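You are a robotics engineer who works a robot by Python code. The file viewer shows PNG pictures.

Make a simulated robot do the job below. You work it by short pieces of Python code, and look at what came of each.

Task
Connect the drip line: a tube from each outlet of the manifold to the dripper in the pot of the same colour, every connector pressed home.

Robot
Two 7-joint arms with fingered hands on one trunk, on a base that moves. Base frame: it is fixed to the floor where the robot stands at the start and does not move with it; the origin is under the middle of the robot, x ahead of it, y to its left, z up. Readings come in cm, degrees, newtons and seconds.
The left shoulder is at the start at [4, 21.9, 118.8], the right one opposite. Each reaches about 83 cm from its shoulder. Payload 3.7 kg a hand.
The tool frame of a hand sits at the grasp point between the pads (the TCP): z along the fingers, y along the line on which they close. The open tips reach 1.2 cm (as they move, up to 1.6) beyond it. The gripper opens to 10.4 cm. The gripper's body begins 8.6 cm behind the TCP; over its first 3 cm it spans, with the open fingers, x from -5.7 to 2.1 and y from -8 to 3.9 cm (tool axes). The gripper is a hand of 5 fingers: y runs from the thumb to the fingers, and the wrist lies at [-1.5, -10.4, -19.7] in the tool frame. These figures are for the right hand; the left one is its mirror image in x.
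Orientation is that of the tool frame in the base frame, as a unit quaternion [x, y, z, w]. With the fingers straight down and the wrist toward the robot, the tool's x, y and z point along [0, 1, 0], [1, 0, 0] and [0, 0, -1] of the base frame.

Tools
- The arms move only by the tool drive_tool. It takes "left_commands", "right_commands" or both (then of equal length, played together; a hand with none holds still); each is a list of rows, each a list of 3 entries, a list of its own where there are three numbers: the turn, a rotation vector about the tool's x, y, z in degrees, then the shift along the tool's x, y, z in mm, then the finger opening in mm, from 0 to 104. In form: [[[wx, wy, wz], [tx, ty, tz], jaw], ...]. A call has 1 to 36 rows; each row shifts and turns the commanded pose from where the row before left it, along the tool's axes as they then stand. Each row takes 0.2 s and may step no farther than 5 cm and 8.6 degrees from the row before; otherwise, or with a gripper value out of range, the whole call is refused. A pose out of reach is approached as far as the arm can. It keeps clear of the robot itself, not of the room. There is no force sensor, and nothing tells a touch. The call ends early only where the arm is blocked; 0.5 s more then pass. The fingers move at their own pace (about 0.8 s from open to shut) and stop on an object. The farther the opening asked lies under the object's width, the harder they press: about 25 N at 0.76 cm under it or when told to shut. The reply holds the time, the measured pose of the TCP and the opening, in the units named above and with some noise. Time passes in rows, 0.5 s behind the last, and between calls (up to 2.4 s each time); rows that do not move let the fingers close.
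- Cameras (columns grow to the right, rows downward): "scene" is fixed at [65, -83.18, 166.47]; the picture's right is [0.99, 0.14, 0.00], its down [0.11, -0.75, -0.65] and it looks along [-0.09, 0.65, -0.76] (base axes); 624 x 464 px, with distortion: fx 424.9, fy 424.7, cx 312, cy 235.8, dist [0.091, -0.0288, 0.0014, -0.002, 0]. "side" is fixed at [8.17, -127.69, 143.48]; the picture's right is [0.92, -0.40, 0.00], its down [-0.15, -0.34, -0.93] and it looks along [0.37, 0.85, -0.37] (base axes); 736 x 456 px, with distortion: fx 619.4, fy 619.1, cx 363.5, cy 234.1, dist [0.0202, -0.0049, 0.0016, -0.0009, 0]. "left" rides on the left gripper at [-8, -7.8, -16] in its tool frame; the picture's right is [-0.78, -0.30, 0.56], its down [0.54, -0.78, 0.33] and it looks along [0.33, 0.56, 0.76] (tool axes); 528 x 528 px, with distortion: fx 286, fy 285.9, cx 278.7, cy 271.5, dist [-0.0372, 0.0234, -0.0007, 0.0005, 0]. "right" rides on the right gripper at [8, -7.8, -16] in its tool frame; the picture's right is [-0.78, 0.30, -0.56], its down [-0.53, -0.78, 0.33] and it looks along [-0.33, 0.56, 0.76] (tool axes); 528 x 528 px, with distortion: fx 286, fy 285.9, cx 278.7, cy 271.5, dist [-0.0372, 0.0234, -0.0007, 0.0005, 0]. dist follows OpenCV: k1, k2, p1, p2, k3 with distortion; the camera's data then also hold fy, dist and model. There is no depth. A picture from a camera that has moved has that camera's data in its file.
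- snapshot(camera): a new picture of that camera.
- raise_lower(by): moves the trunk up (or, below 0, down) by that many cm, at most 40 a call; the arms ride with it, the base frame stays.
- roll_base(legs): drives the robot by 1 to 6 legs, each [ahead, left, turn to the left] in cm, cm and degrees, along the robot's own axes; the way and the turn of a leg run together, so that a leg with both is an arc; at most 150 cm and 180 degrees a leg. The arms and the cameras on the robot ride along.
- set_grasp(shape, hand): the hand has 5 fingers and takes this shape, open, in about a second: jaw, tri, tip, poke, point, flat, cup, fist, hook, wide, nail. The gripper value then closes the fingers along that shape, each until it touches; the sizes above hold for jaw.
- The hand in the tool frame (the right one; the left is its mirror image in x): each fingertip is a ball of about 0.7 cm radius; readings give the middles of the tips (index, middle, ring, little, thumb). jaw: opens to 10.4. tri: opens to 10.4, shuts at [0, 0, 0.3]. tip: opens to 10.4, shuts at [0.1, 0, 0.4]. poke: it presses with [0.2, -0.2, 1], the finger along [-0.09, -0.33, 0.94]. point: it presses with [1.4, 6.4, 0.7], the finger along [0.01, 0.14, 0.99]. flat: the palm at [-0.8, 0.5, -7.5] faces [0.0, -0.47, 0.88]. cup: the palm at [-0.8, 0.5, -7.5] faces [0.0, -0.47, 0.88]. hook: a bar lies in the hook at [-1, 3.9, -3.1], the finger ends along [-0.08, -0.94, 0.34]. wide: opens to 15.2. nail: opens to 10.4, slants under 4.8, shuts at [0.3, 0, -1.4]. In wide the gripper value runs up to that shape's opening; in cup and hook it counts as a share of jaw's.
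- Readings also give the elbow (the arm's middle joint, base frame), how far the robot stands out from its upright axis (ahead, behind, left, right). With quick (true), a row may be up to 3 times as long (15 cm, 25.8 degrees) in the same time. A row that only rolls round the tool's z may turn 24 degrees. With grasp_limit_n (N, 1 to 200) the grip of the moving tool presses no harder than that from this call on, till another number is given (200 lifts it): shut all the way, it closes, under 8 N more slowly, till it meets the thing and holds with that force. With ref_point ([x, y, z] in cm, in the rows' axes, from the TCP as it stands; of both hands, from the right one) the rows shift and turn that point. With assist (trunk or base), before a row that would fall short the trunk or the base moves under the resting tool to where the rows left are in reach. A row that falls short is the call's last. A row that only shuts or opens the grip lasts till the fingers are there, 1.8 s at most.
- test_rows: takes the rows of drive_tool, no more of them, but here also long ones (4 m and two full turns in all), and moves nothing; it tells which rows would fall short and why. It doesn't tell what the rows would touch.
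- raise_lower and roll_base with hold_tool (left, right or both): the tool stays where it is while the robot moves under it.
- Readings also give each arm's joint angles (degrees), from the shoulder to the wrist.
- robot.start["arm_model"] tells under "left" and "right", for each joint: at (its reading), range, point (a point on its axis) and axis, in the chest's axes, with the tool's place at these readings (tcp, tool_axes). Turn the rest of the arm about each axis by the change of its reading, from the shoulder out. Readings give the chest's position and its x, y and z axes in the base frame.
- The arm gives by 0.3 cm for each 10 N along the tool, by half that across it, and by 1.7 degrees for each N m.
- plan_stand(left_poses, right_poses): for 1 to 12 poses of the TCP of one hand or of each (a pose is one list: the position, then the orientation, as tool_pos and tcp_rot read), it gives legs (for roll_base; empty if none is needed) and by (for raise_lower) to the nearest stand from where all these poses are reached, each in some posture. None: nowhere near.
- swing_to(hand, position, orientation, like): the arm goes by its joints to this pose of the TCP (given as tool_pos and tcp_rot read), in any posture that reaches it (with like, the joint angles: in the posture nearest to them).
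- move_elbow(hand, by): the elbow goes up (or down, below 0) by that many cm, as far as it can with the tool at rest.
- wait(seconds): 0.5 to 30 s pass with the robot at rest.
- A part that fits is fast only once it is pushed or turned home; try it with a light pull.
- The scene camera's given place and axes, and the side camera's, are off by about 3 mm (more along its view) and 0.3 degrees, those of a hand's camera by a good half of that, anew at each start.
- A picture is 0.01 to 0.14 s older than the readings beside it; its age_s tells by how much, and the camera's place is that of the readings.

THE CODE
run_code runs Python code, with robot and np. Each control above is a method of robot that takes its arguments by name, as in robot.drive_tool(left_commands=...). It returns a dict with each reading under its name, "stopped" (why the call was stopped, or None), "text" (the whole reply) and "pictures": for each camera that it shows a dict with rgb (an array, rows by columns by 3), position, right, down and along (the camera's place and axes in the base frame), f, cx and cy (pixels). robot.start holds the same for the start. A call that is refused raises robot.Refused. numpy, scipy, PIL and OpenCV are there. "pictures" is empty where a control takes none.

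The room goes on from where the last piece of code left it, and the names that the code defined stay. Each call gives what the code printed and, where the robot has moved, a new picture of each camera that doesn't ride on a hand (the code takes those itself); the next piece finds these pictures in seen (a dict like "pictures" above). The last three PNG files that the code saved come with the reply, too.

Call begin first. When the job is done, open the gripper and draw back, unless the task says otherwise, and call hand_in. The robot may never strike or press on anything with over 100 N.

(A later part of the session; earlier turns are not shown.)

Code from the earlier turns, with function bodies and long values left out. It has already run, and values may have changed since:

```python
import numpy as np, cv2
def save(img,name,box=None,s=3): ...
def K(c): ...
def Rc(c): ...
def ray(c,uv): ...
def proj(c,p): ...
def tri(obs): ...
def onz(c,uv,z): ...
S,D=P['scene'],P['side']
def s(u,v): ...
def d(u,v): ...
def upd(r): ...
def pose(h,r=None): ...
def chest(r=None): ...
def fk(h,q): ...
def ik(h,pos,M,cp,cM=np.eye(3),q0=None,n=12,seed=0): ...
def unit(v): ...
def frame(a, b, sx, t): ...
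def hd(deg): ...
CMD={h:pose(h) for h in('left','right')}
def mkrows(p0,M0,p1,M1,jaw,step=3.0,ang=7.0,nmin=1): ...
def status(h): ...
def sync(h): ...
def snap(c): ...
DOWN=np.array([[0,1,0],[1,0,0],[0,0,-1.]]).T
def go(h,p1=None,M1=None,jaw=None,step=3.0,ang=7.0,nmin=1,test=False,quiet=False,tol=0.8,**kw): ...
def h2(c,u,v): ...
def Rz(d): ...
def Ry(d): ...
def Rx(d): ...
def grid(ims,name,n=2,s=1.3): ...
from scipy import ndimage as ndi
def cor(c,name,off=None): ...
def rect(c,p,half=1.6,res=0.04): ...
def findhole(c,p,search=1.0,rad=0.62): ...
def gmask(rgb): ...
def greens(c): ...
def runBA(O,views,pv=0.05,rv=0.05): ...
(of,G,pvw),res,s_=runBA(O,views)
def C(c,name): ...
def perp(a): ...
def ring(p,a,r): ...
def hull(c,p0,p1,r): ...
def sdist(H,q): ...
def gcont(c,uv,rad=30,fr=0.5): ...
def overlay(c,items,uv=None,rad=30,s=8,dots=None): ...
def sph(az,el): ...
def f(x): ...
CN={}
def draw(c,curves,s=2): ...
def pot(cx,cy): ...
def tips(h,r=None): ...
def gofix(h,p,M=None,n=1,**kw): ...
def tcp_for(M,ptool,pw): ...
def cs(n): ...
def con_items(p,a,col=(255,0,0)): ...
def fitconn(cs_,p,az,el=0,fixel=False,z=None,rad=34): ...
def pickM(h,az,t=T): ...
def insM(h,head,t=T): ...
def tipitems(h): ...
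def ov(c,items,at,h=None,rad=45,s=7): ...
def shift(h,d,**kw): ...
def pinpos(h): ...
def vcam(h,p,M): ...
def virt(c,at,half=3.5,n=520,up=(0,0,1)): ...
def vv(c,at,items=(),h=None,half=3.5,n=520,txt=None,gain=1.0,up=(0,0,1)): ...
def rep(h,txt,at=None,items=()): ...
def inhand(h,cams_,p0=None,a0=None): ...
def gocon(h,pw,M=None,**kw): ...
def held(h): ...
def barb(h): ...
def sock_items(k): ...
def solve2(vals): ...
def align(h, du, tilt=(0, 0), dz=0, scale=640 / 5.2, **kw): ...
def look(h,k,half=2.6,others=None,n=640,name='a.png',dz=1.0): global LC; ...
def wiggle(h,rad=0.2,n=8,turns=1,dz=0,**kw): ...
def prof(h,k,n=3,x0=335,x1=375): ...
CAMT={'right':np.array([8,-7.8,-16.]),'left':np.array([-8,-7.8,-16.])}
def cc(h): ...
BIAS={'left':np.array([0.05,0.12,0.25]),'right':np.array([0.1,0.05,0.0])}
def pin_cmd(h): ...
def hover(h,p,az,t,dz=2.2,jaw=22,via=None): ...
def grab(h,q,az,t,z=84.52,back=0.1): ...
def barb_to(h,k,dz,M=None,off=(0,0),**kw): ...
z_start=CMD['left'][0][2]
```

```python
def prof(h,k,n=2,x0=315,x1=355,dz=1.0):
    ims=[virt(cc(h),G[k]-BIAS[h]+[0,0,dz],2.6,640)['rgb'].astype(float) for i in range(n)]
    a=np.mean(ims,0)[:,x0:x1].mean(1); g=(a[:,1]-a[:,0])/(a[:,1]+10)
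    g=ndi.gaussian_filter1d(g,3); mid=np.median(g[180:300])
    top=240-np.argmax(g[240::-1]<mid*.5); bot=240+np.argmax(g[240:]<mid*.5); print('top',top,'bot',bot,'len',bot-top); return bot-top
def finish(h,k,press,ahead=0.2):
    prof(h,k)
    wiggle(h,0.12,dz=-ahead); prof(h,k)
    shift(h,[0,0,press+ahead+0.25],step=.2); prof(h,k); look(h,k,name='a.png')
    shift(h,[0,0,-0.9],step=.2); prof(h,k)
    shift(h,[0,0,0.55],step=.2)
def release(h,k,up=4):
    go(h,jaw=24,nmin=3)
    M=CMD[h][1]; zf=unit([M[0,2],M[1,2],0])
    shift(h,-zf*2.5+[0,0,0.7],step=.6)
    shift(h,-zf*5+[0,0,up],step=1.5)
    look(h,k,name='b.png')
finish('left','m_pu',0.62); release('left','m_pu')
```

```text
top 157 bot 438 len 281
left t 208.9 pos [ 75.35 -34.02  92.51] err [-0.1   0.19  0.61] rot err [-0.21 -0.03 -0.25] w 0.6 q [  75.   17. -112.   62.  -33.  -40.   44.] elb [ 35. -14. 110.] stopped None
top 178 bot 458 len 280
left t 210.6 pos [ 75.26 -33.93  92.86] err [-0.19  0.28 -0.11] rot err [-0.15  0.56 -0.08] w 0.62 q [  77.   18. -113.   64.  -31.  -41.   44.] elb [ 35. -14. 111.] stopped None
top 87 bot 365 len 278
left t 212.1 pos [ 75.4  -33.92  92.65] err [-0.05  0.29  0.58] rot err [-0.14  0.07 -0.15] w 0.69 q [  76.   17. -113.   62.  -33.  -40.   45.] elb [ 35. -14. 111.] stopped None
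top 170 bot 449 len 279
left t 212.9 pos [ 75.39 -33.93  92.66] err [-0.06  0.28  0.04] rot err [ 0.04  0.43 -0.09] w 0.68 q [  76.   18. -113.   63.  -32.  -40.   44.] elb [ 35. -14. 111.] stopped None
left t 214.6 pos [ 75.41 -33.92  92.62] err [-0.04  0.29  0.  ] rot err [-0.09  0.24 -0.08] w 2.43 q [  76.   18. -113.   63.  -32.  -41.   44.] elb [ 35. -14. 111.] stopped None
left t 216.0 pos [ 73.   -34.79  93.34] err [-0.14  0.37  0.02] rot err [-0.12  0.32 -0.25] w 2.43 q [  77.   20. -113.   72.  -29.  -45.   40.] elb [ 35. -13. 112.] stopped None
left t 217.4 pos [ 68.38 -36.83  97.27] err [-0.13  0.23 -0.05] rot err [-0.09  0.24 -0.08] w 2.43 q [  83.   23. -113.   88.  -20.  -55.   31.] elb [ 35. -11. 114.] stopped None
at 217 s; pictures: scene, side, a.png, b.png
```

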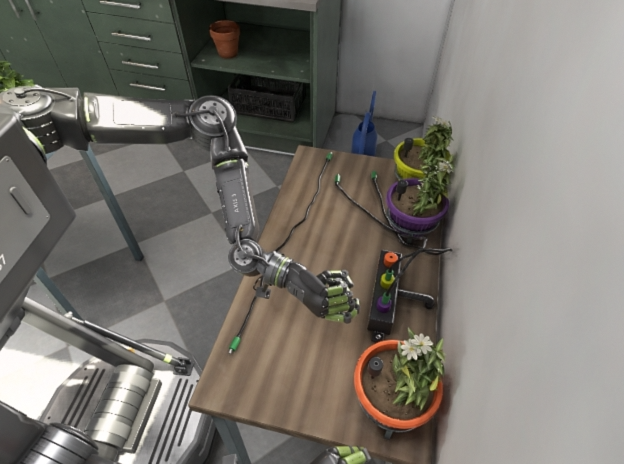

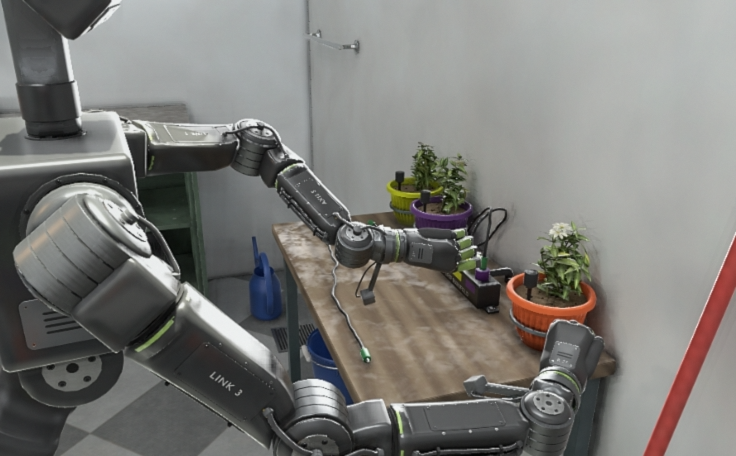

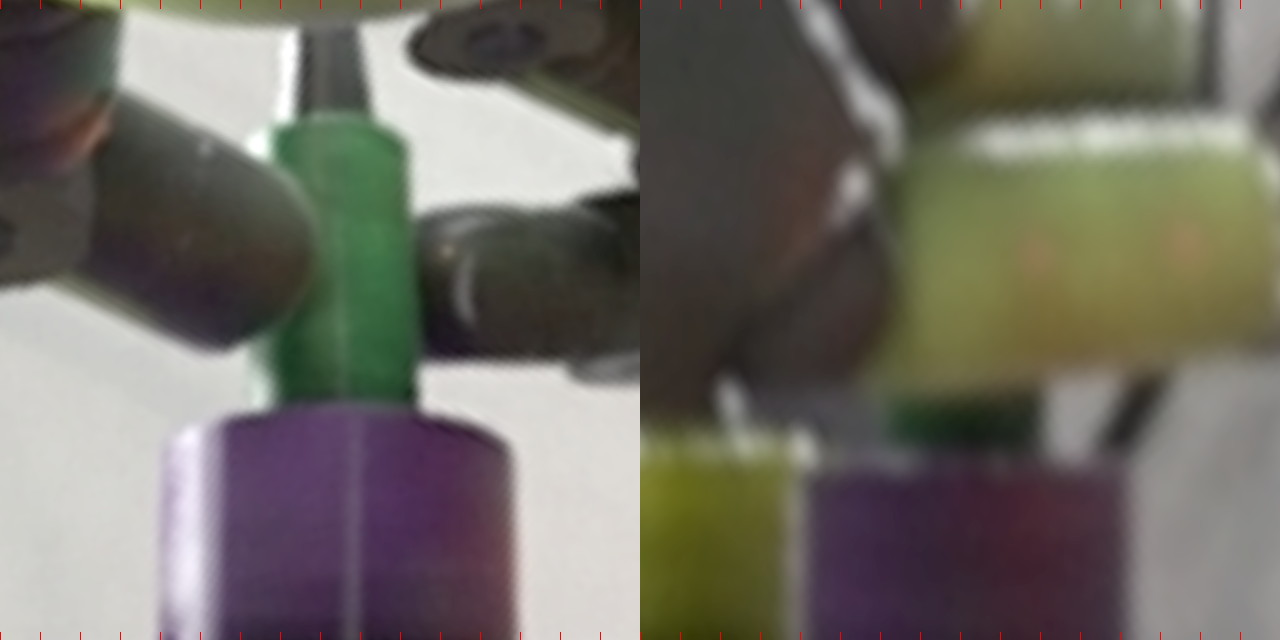

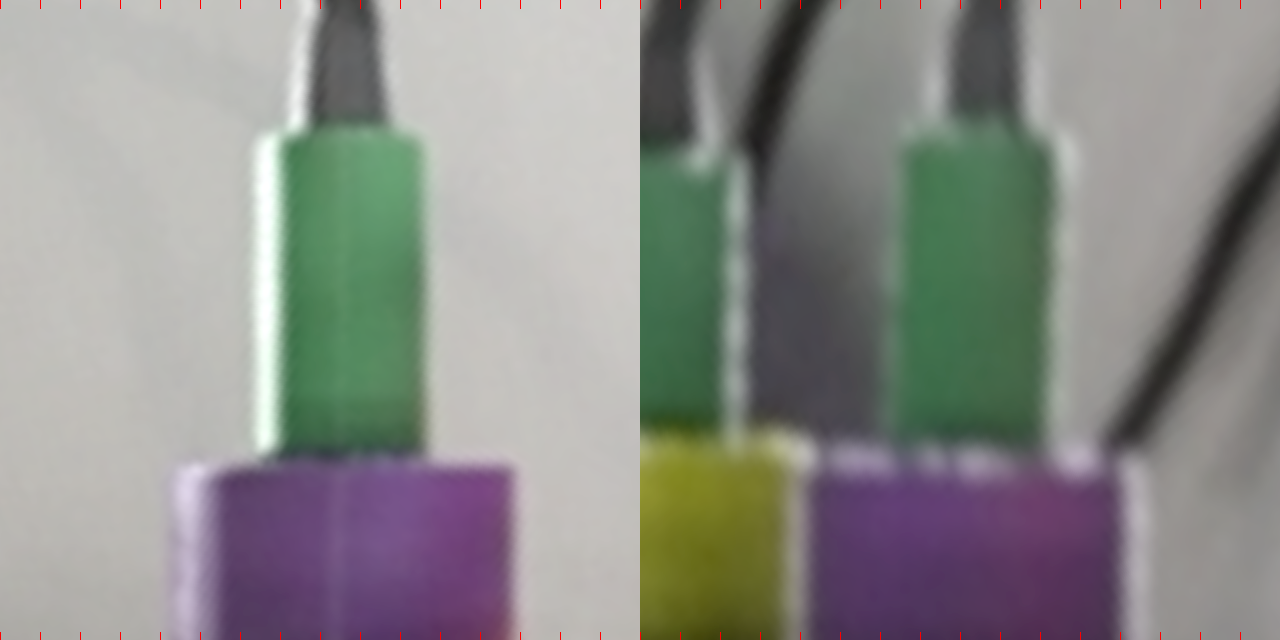

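```python
go('left',[55,-38,103],step=2.5)
q,az=hover('left',CN['Ar'][0],-96.1,12)
```

```text
left t 219.5 pos [ 55.08 -37.77 102.97] err [ 0.08  0.23 -0.03] rot err [-0.09  0.24 -0.08] w 2.43 q [  88.   29. -113.  122.  -14.  -80.   21.] elb [ 34.  -8. 117.] stopped None
every row is in reach
left fingertips at the last pose, as now bent (base frame): [[46.2, -44.6, 93.8], [44.0, -42.7, 96.9], [43.9, -40.8, 97.4], [43.9, -39.6, 97.7], [42.2, -44.1, 94.0]]
left t 223.1 pos [ 44.12 -44.56  92.52] err [-0.17  0.13  0.29] rot err [-0.24  0.46  0.27] w 2.19 q [ 54.  24. -67. 120.  30. -90.  76.] elb [ 29. -10. 102.] stopped None
left t 224.6 pos [ 44.22 -44.57  85.6 ] err [-0.07  0.12  0.17] rot err [-0.02  0.36  0.19] w 2.19 q [ 48.  25. -72. 115.  22. -81.  76.] elb [ 27. -10. 100.] stopped None
seen [ 44.3  -44.66  84.69] [-96.1   0. ] expected [ 44.3  -44.66  84.69] -96.1
at 225 s; pictures: scene, side, a.png
```

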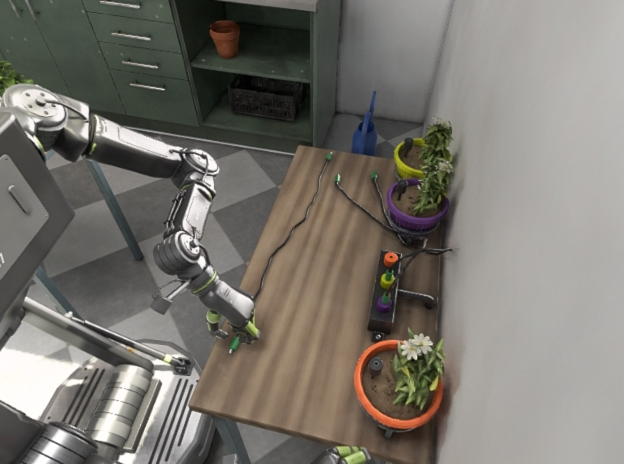

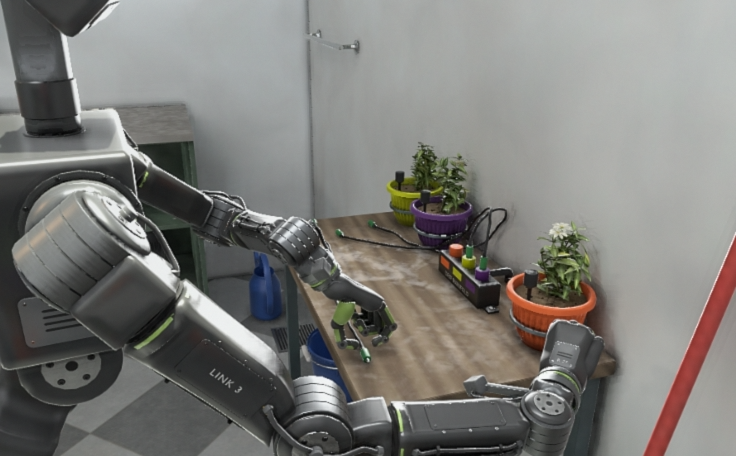

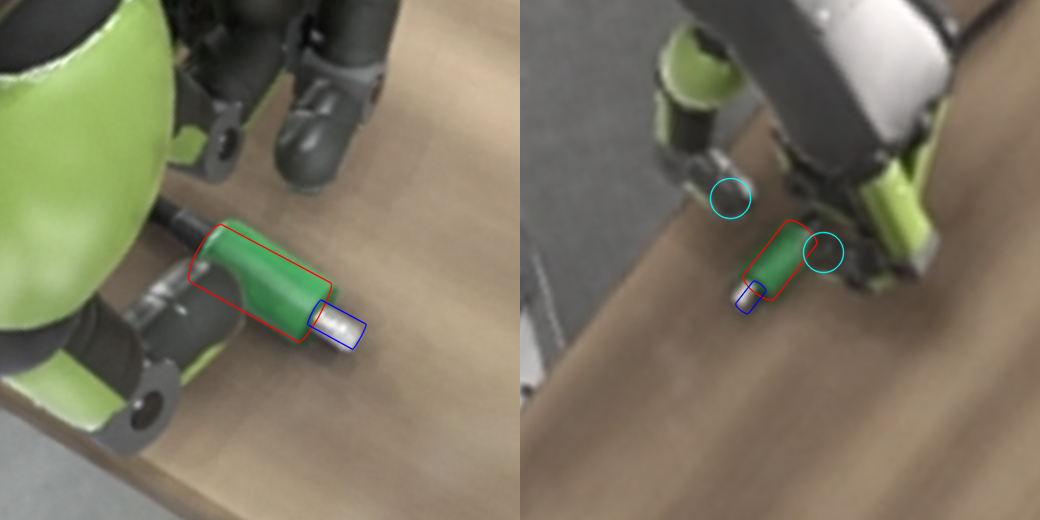

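```python
def hull(c,p0,p1,r):
    a=p1-p0; uv=proj(c,np.vstack([ring(p0,a,r),ring(p1,a,r)]))
    return uv[cv2.convexHull(uv.astype(np.float32),returnPoints=False)[:,0]]
q,an=fitconn([cc('left')],q,az,0,True,q[2]); az=an[0]; print(q,az)
grab('left',q,az,12)
```

```text
[ 44.42 -44.73  84.7 ] -103.63796042577755
left t 226.5 pos [ 44.31 -44.42  83.27] err [-0.13  0.24  0.2 ] rot err [-0.2   0.54 -0.14] w 2.19 q [ 47.  28. -73. 112.  25. -72.  69.] elb [ 27.  -9. 100.] stopped None
left t 227.8 pos [ 44.32 -44.38  83.25] err [-0.12  0.28  0.18] rot err [-0.2   0.56  0.02] w 1.09 q [ 47.  28. -73. 112.  25. -72.  69.] elb [ 27.  -9. 100.] stopped None
left t 228.4 pos [ 44.22 -44.45  83.8 ] err [-0.22  0.21  0.23] rot err [-0.2   0.56  0.02] w 0.93 q [ 47.  28. -73. 112.  25. -72.  69.] elb [ 27.  -8. 100.] stopped None
left t 229.2 pos [ 44.21 -44.47  83.81] err [-0.23  0.19  0.24] rot err [-0.2   0.56  0.02] w 0.85 q [ 47.  28. -73. 112.  25. -72.  69.] elb [ 27.  -8. 100.] stopped None
left t 229.9 pos [ 44.21 -44.47  83.8 ] err [-0.23  0.19  0.23] rot err [-0.2   0.56  0.02] w 0.74 q [ 47.  28. -73. 112.  25. -72.  69.] elb [ 27.  -8. 100.] stopped None
left t 231.0 pos [ 44.37 -44.49  86.31] err [-0.07  0.17  0.24] rot err [-0.2   0.56  0.02] w 0.72 q [ 50.  28. -72. 115.  28. -75.  69.] elb [ 28.  -9. 101.] stopped None
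(array([-0.37, -0.  , -1.41]), array([-0.98, -0.  ,  0.21])) [[-0.45, 0.98, -1.41], [0.83, -0.21, -5.73], [2.46, -0.38, -6.52], [3.67, -0.51, -6.96], [-0.2, -1.19, -1.63]]
at 231 s; pictures: scene, side, a.png
```

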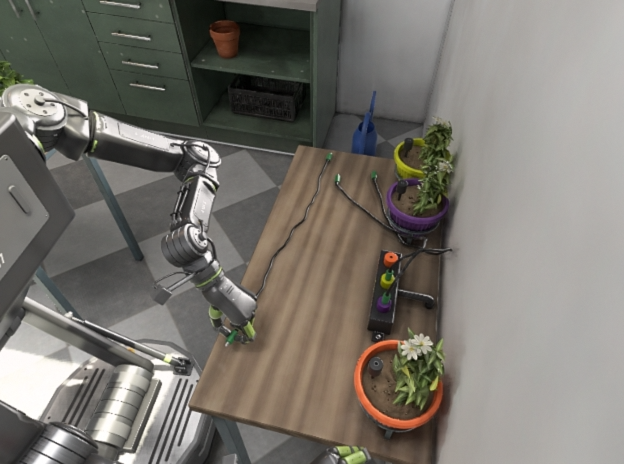

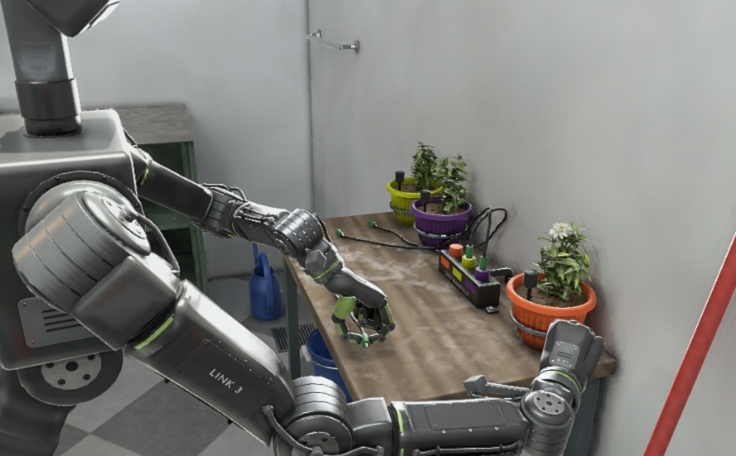

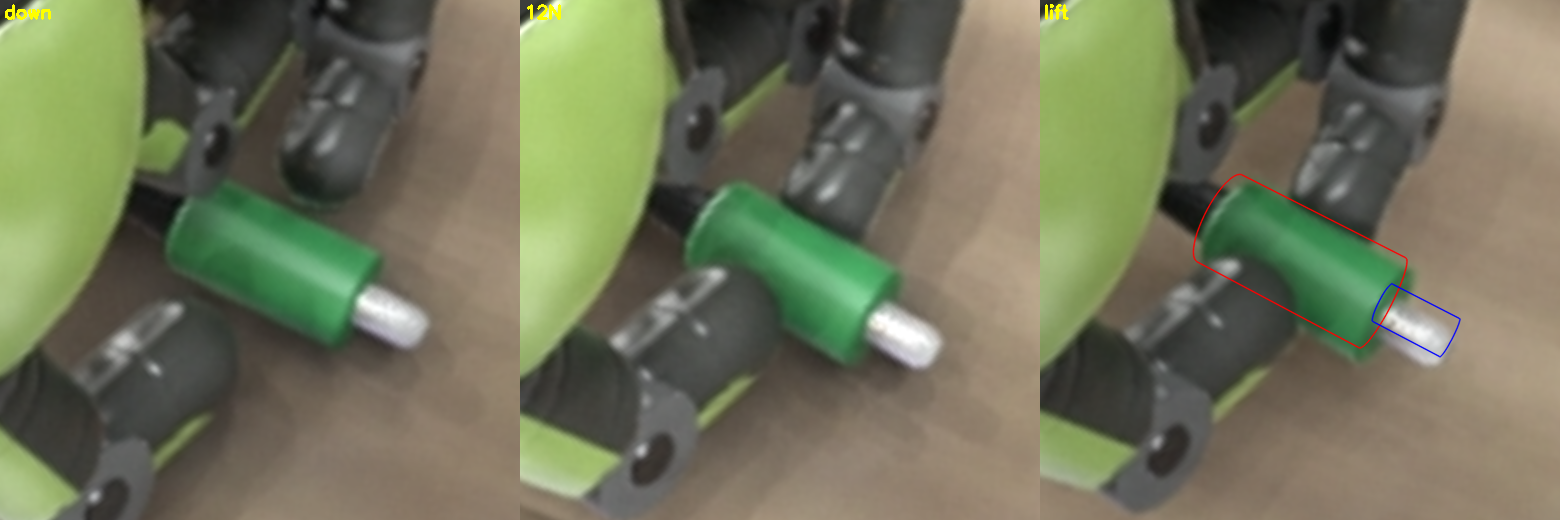

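```python
Mo=Rz(38)@Ry(-57)@DOWN; po=np.array([53,-76,99.2])-Mo@CAMT['right']
print(po,proj(vcam('right',po,Mo),G['d_or']))
if go('right',po,Mo,test=True): go('right',po,Mo)
gocon('left',[48,-48,97],step=1.5)
Mi=insM('left',10,8)
if gocon('left',[58,-52,105],Mi,test=True): gocon('left',[58,-52,105],Mi,step=1.5,ang=5)
if barb_to('left','d_or',3,off=(-1.5,0),test=True):
    barb_to('left','d_or',3,off=(-1.5,0),step=1.2)
    barb_to('left','d_or',1.0,step=.8)
    look('left','d_or',dz=1.6)
```

```text
[ 71.85 -71.43  97.03] [106.27 185.4 ]
every row is in reach
right fingertips at the last pose, as now bent (base frame): [[72.2, -71.1, 96.9], [69.3, -74.7, 99.2], [69.7, -76.5, 99.3], [70.0, -77.8, 99.6], [68.8, -73.2, 98.9]]
right t 232.3 pos [ 72.19 -71.59  96.85] err [ 0.34 -0.16 -0.18] rot err [ 0.31 -0.31 -0.17] w 0.02 q [ 46.  18.  11.  45.  98. -58. -89.] elb [ 28. -76.  99.] stopped None
left t 235.1 pos [ 47.75 -47.65  95.81] err [-0.27  0.29  0.26] rot err [-0.04  0.52 -0.14] w 0.71 q [ 62.  20. -66. 110.  40. -85.  67.] elb [ 32. -13. 105.] stopped None
every row is in reach
left fingertips at the last pose, as now bent (base frame): [[58.1, -52.7, 105.2], [53.8, -52.2, 107.0], [53.3, -52.1, 108.8], [53.0, -52.1, 110.0], [57.5, -50.6, 105.2]]
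left t 240.2 pos [ 59.41 -51.57 105.22] err [-0.01  0.18  0.05] rot err [-0.05  0.38  0.17] w 0.71 q [  89.   13. -106.  102.   -5.  -62.   19.] elb [ 36. -16. 118.] stopped None
every row is in reach
left fingertips at the last pose, as now bent (base frame): [[70.5, -52.0, 103.4], [66.2, -51.6, 105.3], [65.7, -51.4, 107.0], [65.4, -51.4, 108.3], [70.0, -49.9, 103.5]]
left t 243.7 pos [ 71.7  -50.68 103.6 ] err [-0.09  0.39  0.08] rot err [-0.22  0.45  0.19] w 0.71 q [  86.    8. -105.   72.   -9.  -38.   22.] elb [ 37. -19. 116.] stopped None
left t 244.9 pos [ 73.49 -50.57 101.53] err [0.2  0.5  0.01] rot err [-0.08  0.54  0.01] w 0.71 q [  83.    6. -104.   65.  -13.  -34.   24.] elb [ 36. -20. 114.] stopped None
at 245 s; pictures: scene, side, a.png
```

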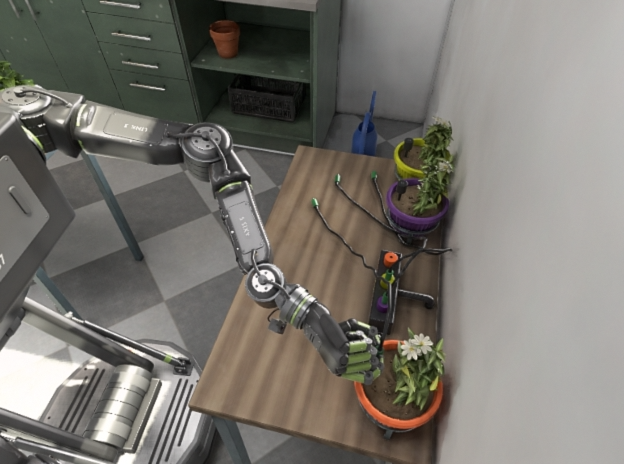

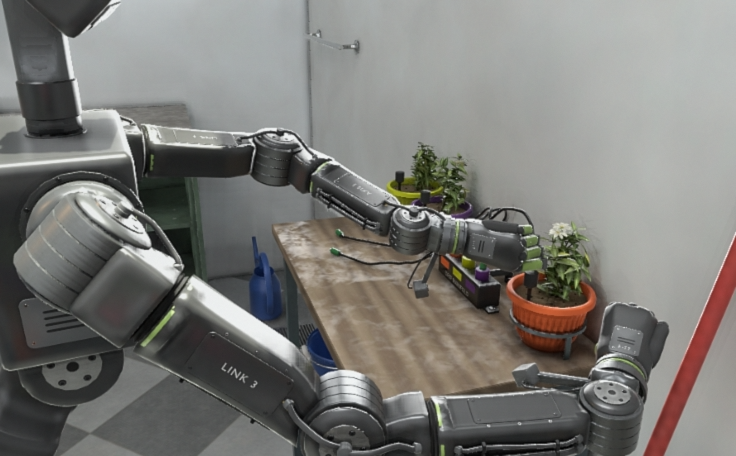

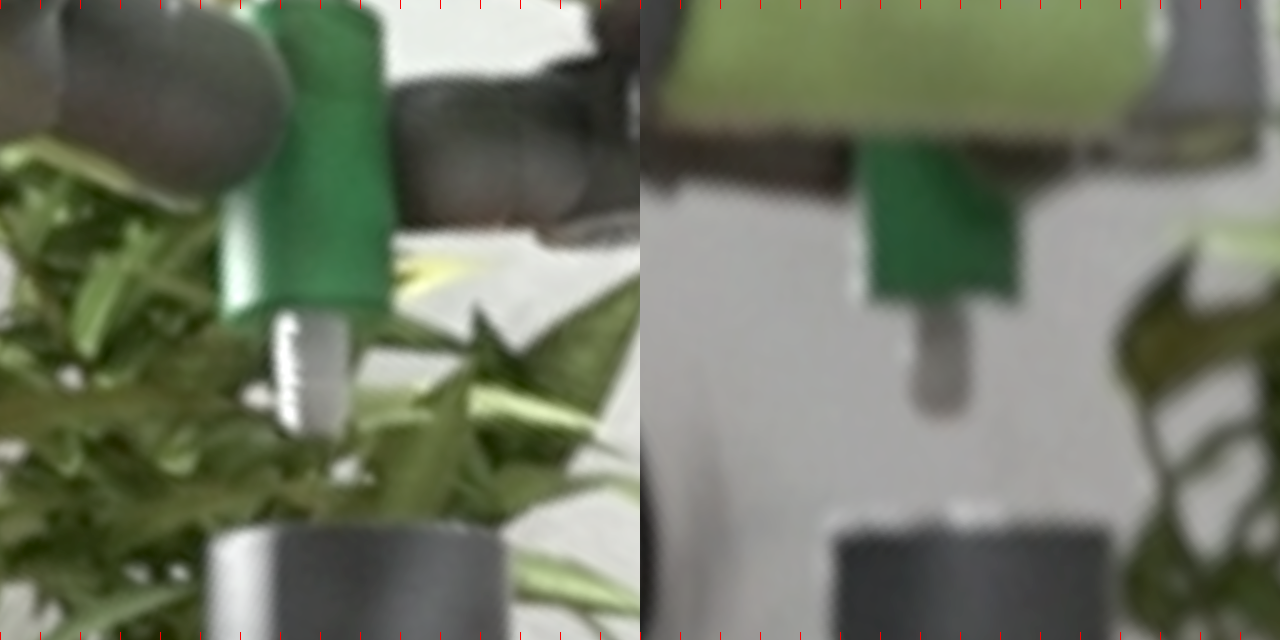

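```python
align('left',[-45,-31],[-1.3,-0.5],dz=-0.55)
look('left','d_or',dz=1.3)
```

```text
offset [-0.02  0.39] lean [0.32 1.26]
left t 248.6 pos [ 73.17 -51.09 101.05] err [-0.13  0.42  0.07] rot err [-0.4   0.53  0.18] w 0.71 q [  82.    5. -104.   64.  -13.  -34.   24.] elb [ 37. -21. 114.] stopped None
at 249 s; pictures: scene, side, a.png
```

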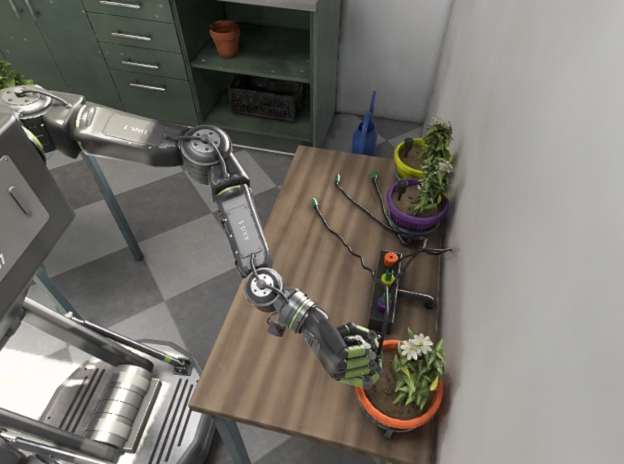

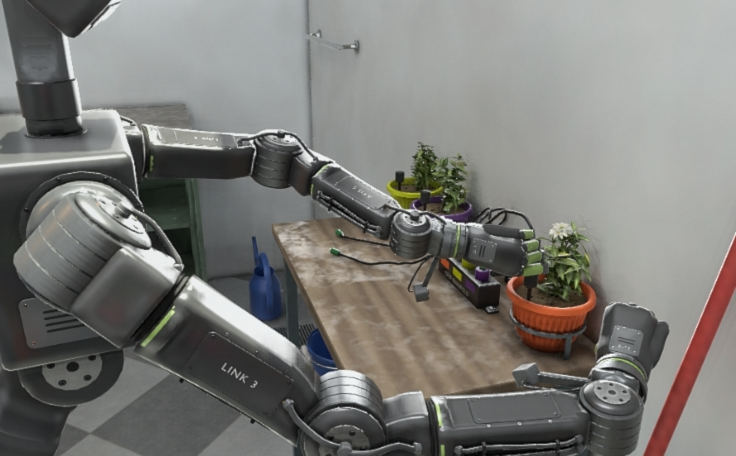

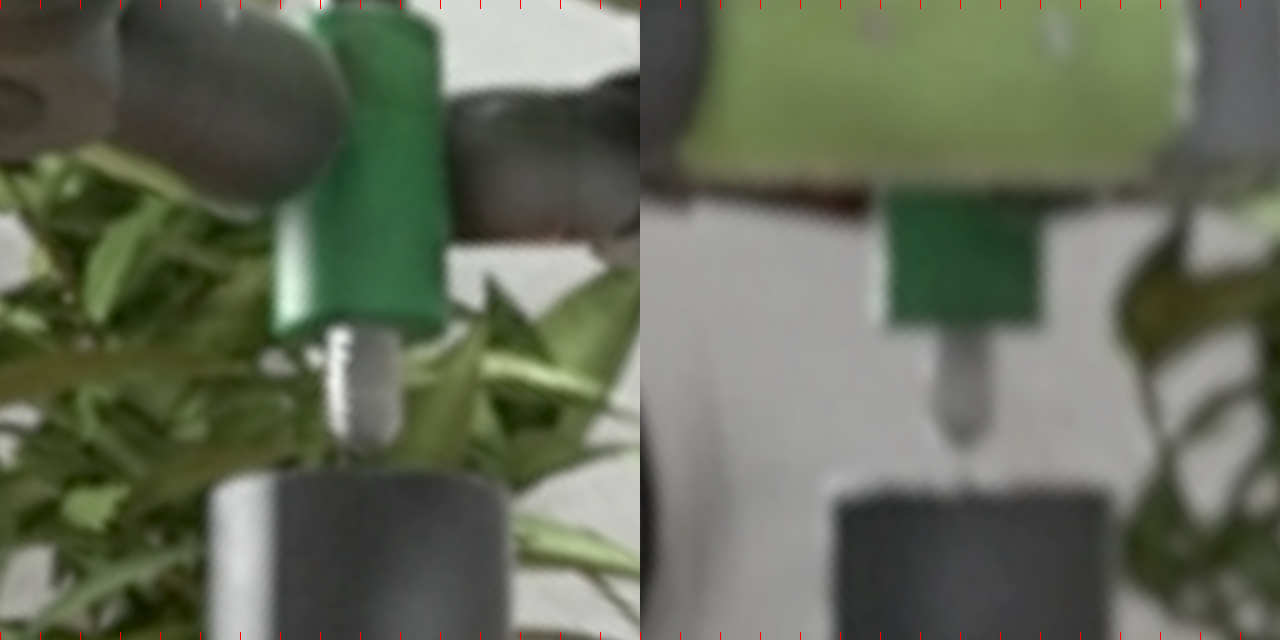

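```python
align('left',[4,-6],[-0.7,0],dz=0)
z_start=CMD['left'][0][2]
shift('left',[0,0,-0.7],step=.2)
wiggle('left',0.15,dz=-0.55,turns=2)
look('left','d_or',name='a.png')
wiggle('left',0.18,dz=-0.4,turns=2)
look('left','d_or',name='b.png')
```

```text
offset [-0.07 -0.01] lean [0.46 0.61]
left t 250.5 pos [ 73.32 -51.01 101.14] err [-0.03  0.51  0.15] rot err [0.03 0.27 0.12] w 0.71 q [  82.    5. -104.   64.  -14.  -34.   23.] elb [ 36. -21. 114.] stopped None
left t 251.8 pos [ 73.36 -51.1  100.58] err [0.01 0.42 0.29] rot err [0.03 0.27 0.12] w 0.71 q [  81.    5. -104.   63.  -15.  -34.   24.] elb [ 36. -21. 114.] stopped None
left t 255.7 pos [ 73.4  -51.19 100.24] err [0.05 0.33 0.5 ] rot err [-0.06  0.26  0.04] w 0.71 q [  81.    4. -104.   62.  -16.  -33.   24.] elb [ 36. -21. 113.] stopped None
left t 260.0 pos [ 73.33 -51.19  99.8 ] err [-0.02  0.33  0.46] rot err [-0.06  0.26  0.04] w 0.69 q [  81.    4. -104.   62.  -16.  -33.   25.] elb [ 36. -21. 113.] stopped None
at 260 s; pictures: scene, side, a.png, b.png
```

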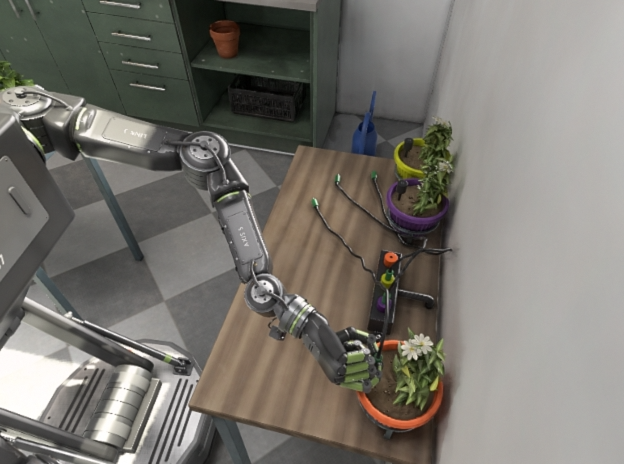

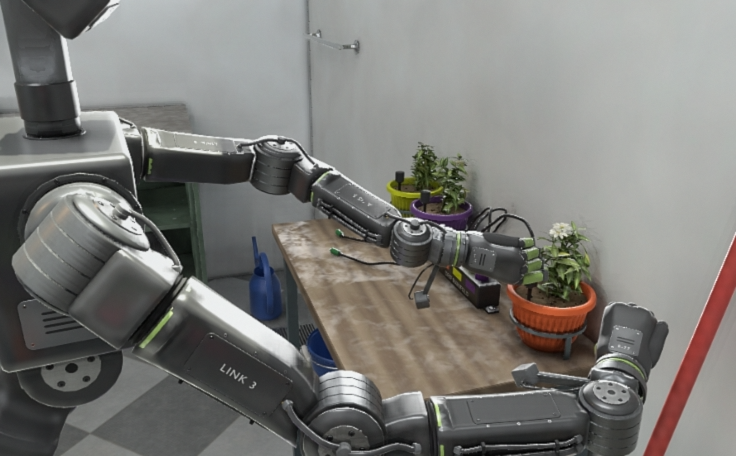

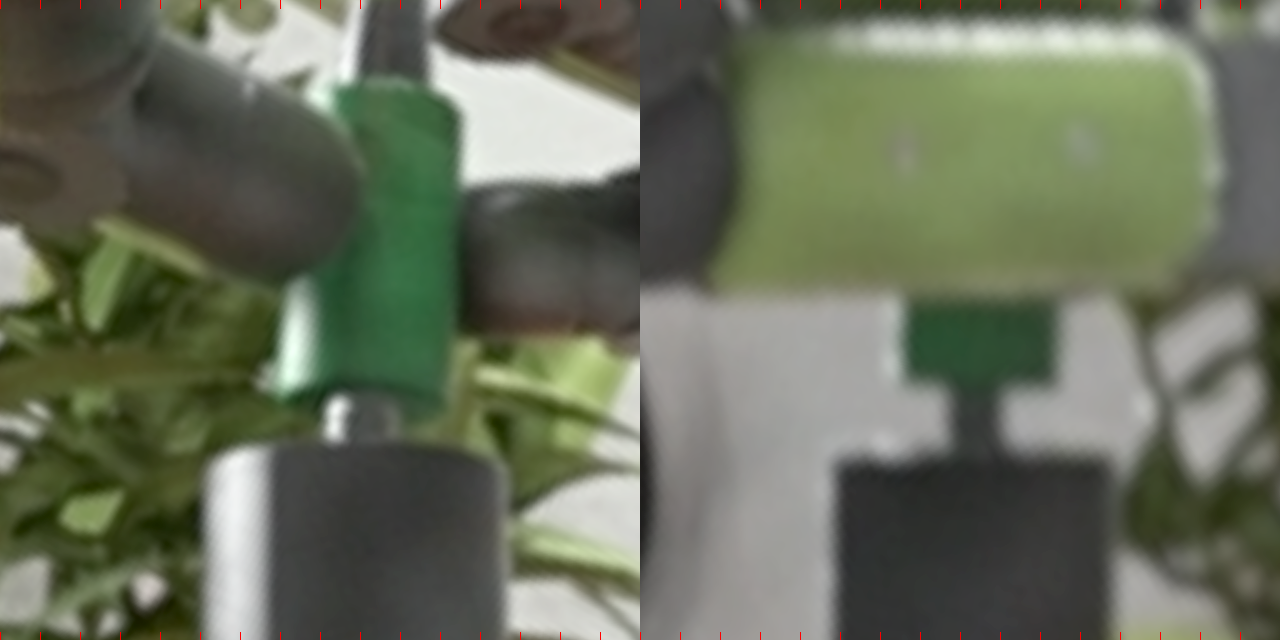

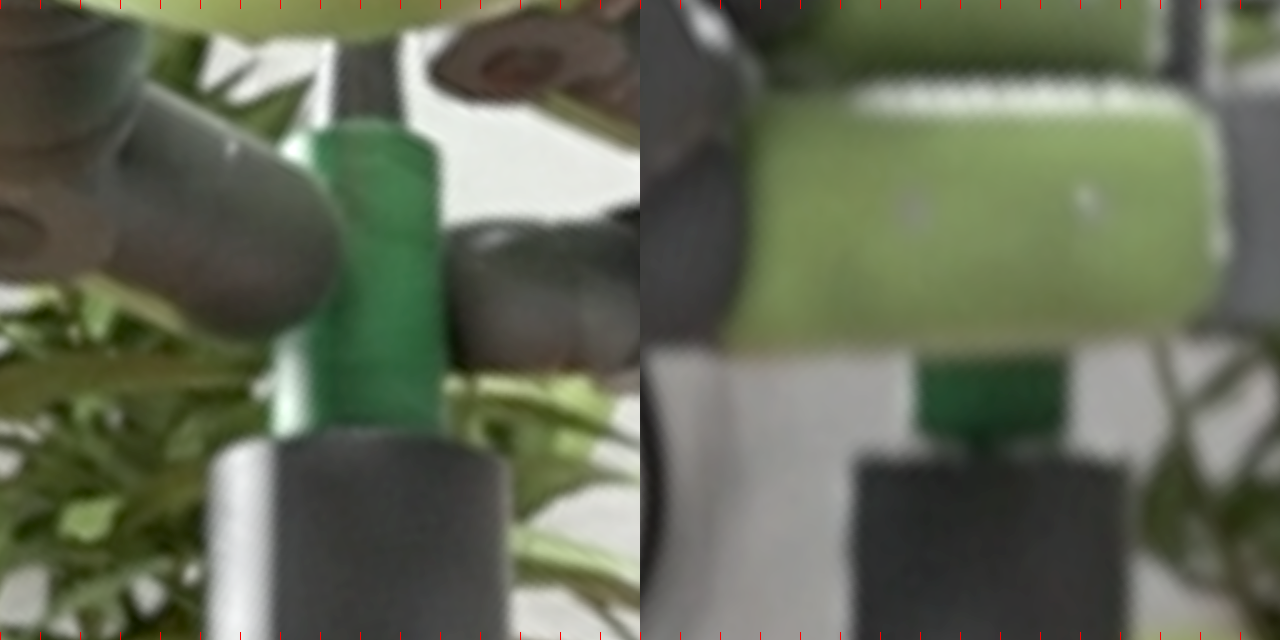

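```python
prof('left','d_or',x0=350,x1=390)
wiggle('left',0.15,dz=-0.25,turns=1); prof('left','d_or',x0=350,x1=390)
look('left','d_or',name='a.png')
wiggle('left',0.12,dz=-0.15,turns=1); prof('left','d_or',x0=350,x1=390)
look('left','d_or',name='b.png'); print(z_start-CMD['left'][0][2])
```

```text
top 147 bot 458 len 311
left t 262.8 pos [ 73.44 -51.18  99.76] err [0.09 0.34 0.67] rot err [0.04 0.19 0.13] w 0.7 q [  80.    4. -104.   62.  -17.  -33.   25.] elb [ 36. -21. 113.] stopped None
top 173 bot 477 len 304
left t 265.0 pos [ 73.25 -51.21  99.67] err [-0.1   0.31  0.73] rot err [-0.04  0.18  0.21] w 0.7 q [  80.    4. -104.   62.  -17.  -33.   25.] elb [ 36. -22. 113.] stopped None
top 185 bot 491 len 306
2.0500000000000114
at 265 s; pictures: scene, side, a.png, b.png
```

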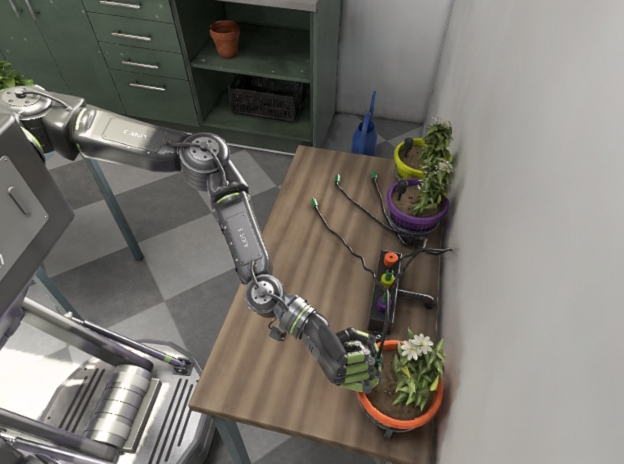

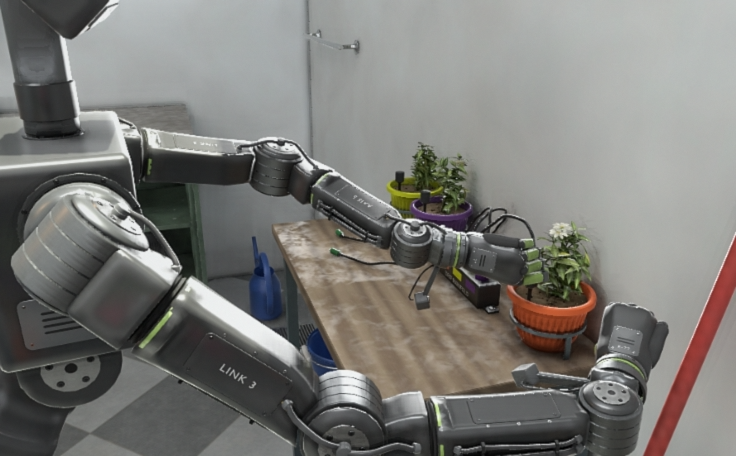

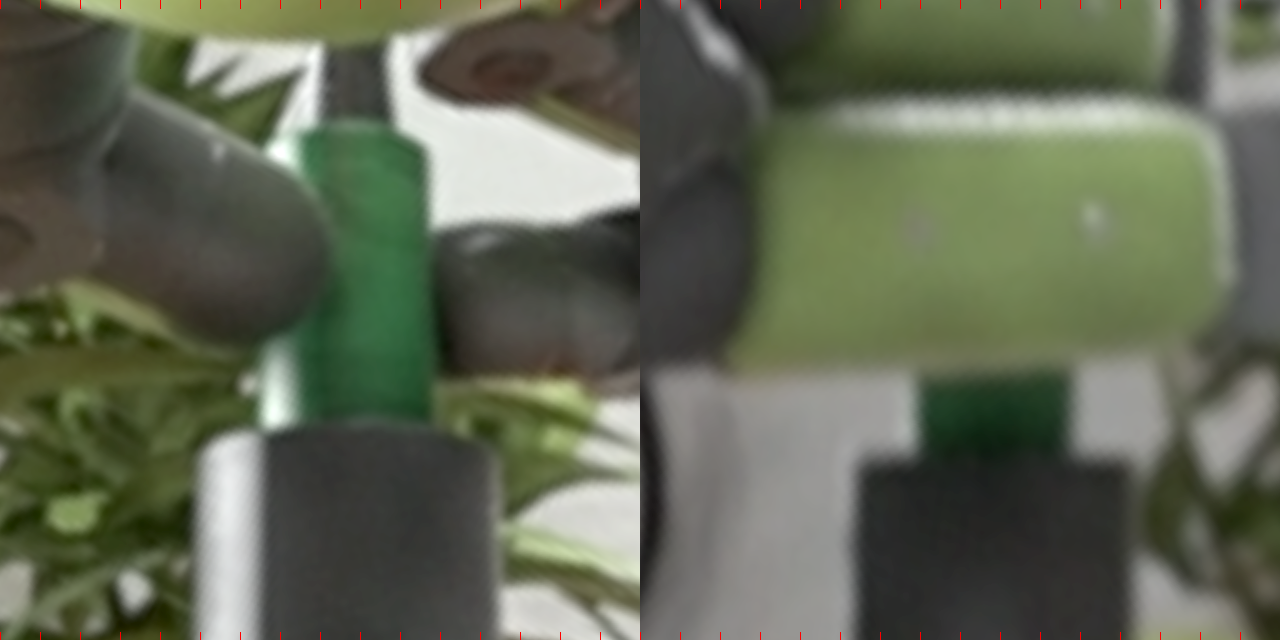

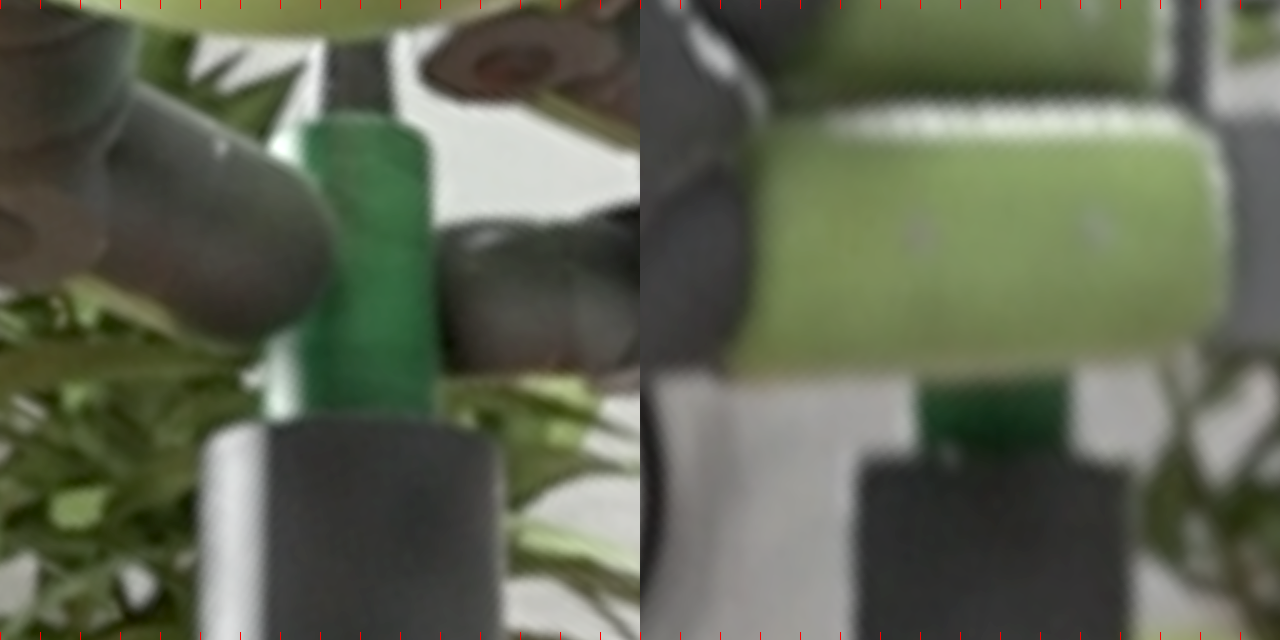

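```python
def finish(h,k,press,x0=330):
    shift(h,[0,0,press+0.25],step=.2); prof(h,k,x0=x0,x1=x0+40); look(h,k,name='a.png')
    shift(h,[0,0,-0.9],step=.2); prof(h,k,x0=x0,x1=x0+40)
    shift(h,[0,0,0.55],step=.2)
finish('left','d_or',0.72,350); release('left','d_or')
```

```text
left t 266.5 pos [ 73.39 -51.07  99.88] err [ 0.04  0.45 -0.03] rot err [0.08 0.52 0.04] w 0.69 q [  81.    5. -104.   63.  -15.  -34.   24.] elb [ 36. -21. 113.] stopped None
top 95 bot 390 len 295
left t 267.7 pos [ 73.34 -51.23  99.72] err [-0.01  0.29  0.71] rot err [-0.12  0.09  0.13] w 0.7 q [  80.    4. -104.   61.  -17.  -33.   25.] elb [ 36. -21. 113.] stopped None
top 178 bot 483 len 305
left t 268.5 pos [ 73.34 -51.25  99.74] err [-0.01  0.27  0.18] rot err [0.02 0.51 0.29] w 0.69 q [  80.    4. -104.   62.  -16.  -33.   25.] elb [ 36. -21. 113.] stopped None
left t 270.2 pos [ 73.3 -51.2  99.7] err [-0.05  0.32  0.14] rot err [-0.06  0.42  0.21] w 2.43 q [  80.    4. -104.   62.  -17.  -34.   25.] elb [ 36. -21. 113.] stopped None
left t 271.8 pos [ 70.81 -51.52 100.48] err [-0.08  0.44  0.22] rot err [-0.06  0.42  0.21] w 2.42 q [  81.    6. -104.   70.  -14.  -39.   22.] elb [ 36. -20. 114.] stopped None
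left t 273.2 pos [ 66.02 -52.57 104.36] err [0.05 0.28 0.1 ] rot err [-0.05  0.35  0.21] w 2.42 q [  87.    9. -105.   86.   -6.  -50.   17.] elb [ 37. -19. 117.] stopped None
at 273 s; pictures: scene, side, a.png, b.png
```

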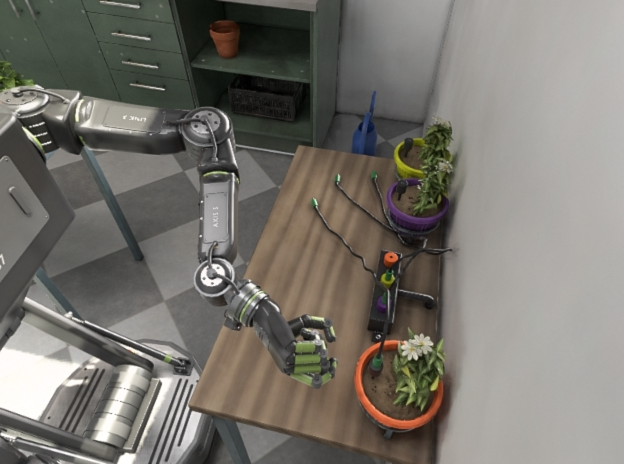

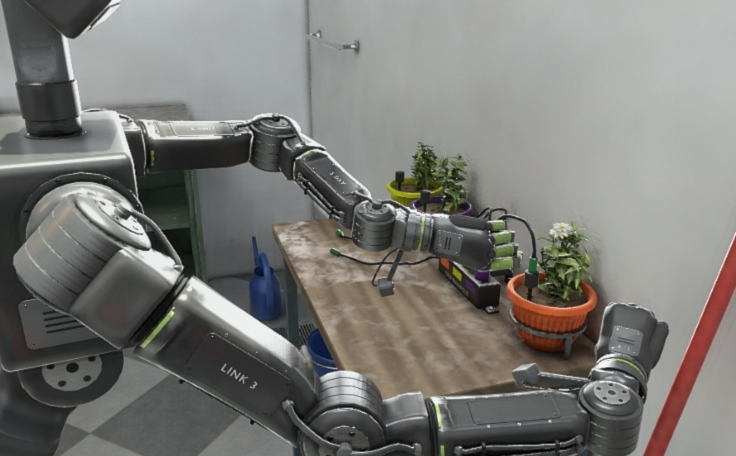

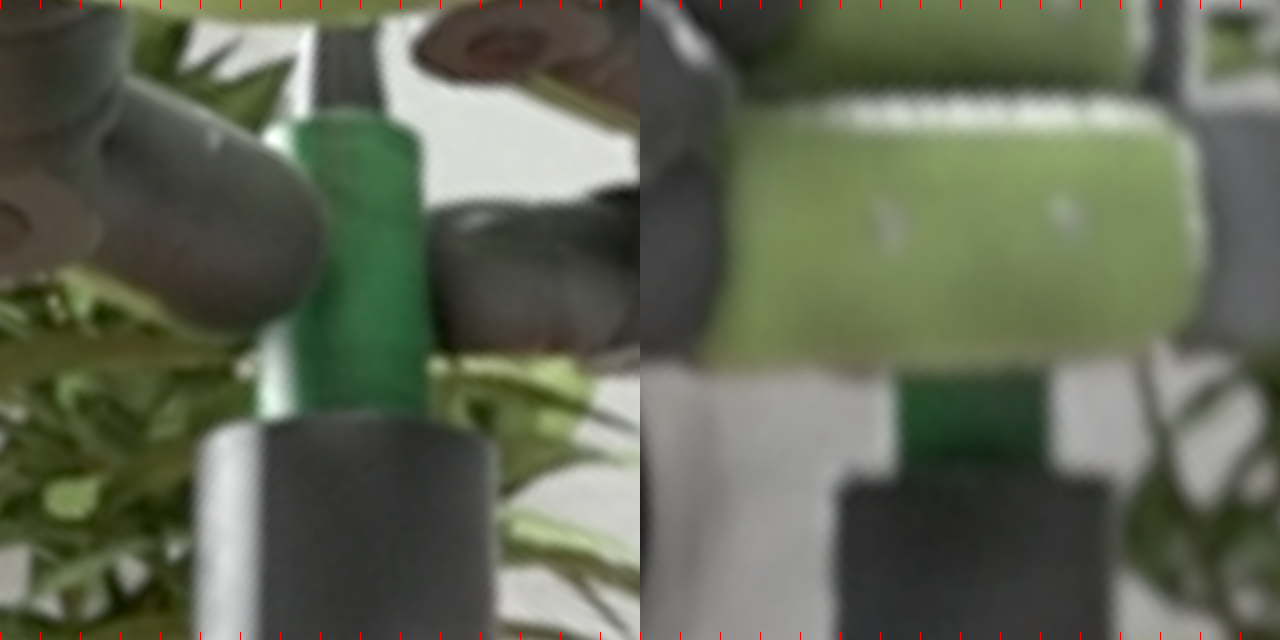

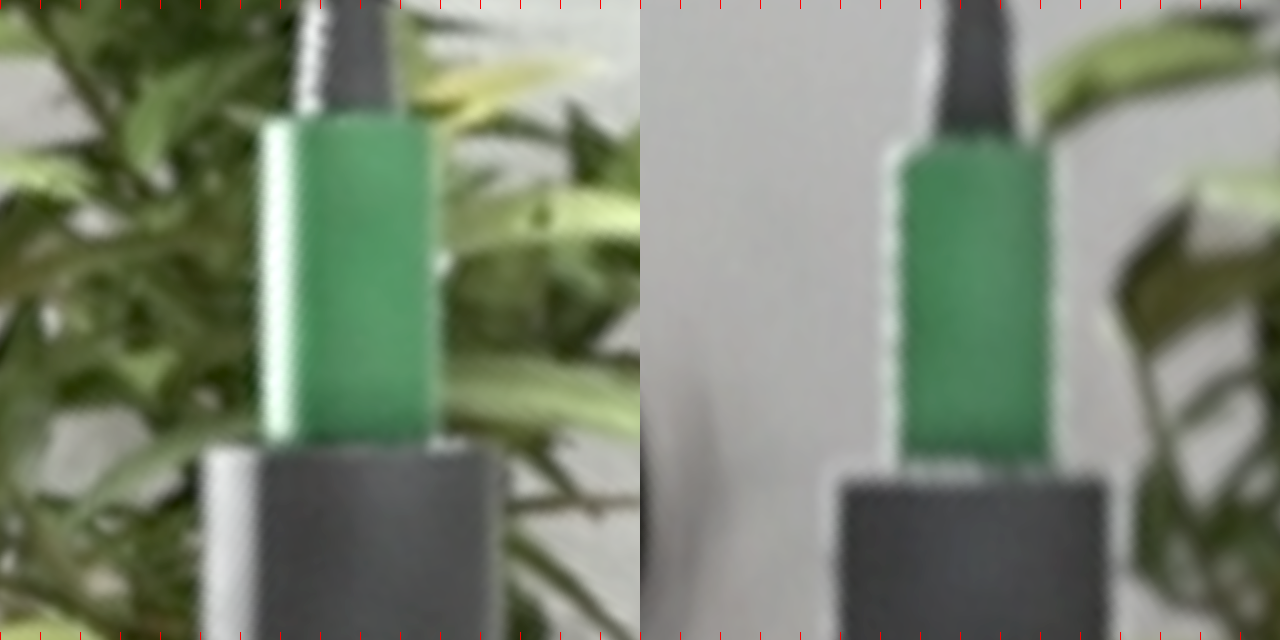

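```python
go('left',[55,-48,108],step=2.5)
go('left',[48,-30,112],Ry(-20)@DOWN,step=2.5)
go('right',[62,-74,103],step=2.5)
go('right',[46,-78,110],Rz(15)@Ry(-30)@DOWN,step=2.5)
print('cabinet',onz(S,(200,140),0),onz(S,(305,153),0),onz(S,(20,112),0),'can',onz(S,(365,160),0))
c2=cs('scene');c3=cs('side');cl=cs('left')
save(c2['rgb'],'a.png',(290,130,470,390),5); save(c3['rgb'],'b.png',(310,150,580,330),5); save(cl['rgb'],'c.png',None,2)
```

```text
left t 275.0 pos [ 55.19 -47.7  108.11] err [0.19 0.3  0.11] rot err [0.08 0.52 0.04] w 2.42 q [  92.   21. -105.  117.   -3.  -69.   15.] elb [ 35. -12. 120.] stopped None
left t 279.1 pos [ 48.08 -29.63 112.22] err [0.08 0.37 0.22] rot err [-0.01  0.29  0.08] w 2.42 q [  78.   42.  -57.  132.   42. -103.   69.] elb [ 29.  -1. 115.] stopped None
right t 280.7 pos [ 62.19 -73.87 102.86] err [ 0.19  0.13 -0.14] rot err [ 0.1  -0.16 -0.03] w 0.02 q [ 27.  26.  14.  82.  96. -57. -64.] elb [ 19. -80.  94.] stopped None
right t 282.8 pos [ 46.25 -77.92 109.8 ] err [ 0.25  0.08 -0.2 ] rot err [ 0.12 -0.5  -0.43] w 0.02 q [  9.  50.  26. 129.  63. -73.   6.] elb [ 10. -90. 100.] stopped None
cabinet [-35.93 127.73   0.  ] [ 31.57 124.64   0.  ] [-158.35  137.91    0.  ] can [ 68.68 123.02   0.  ]
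at 283 s; pictures: scene, side, a.png, b.png, c.png
```

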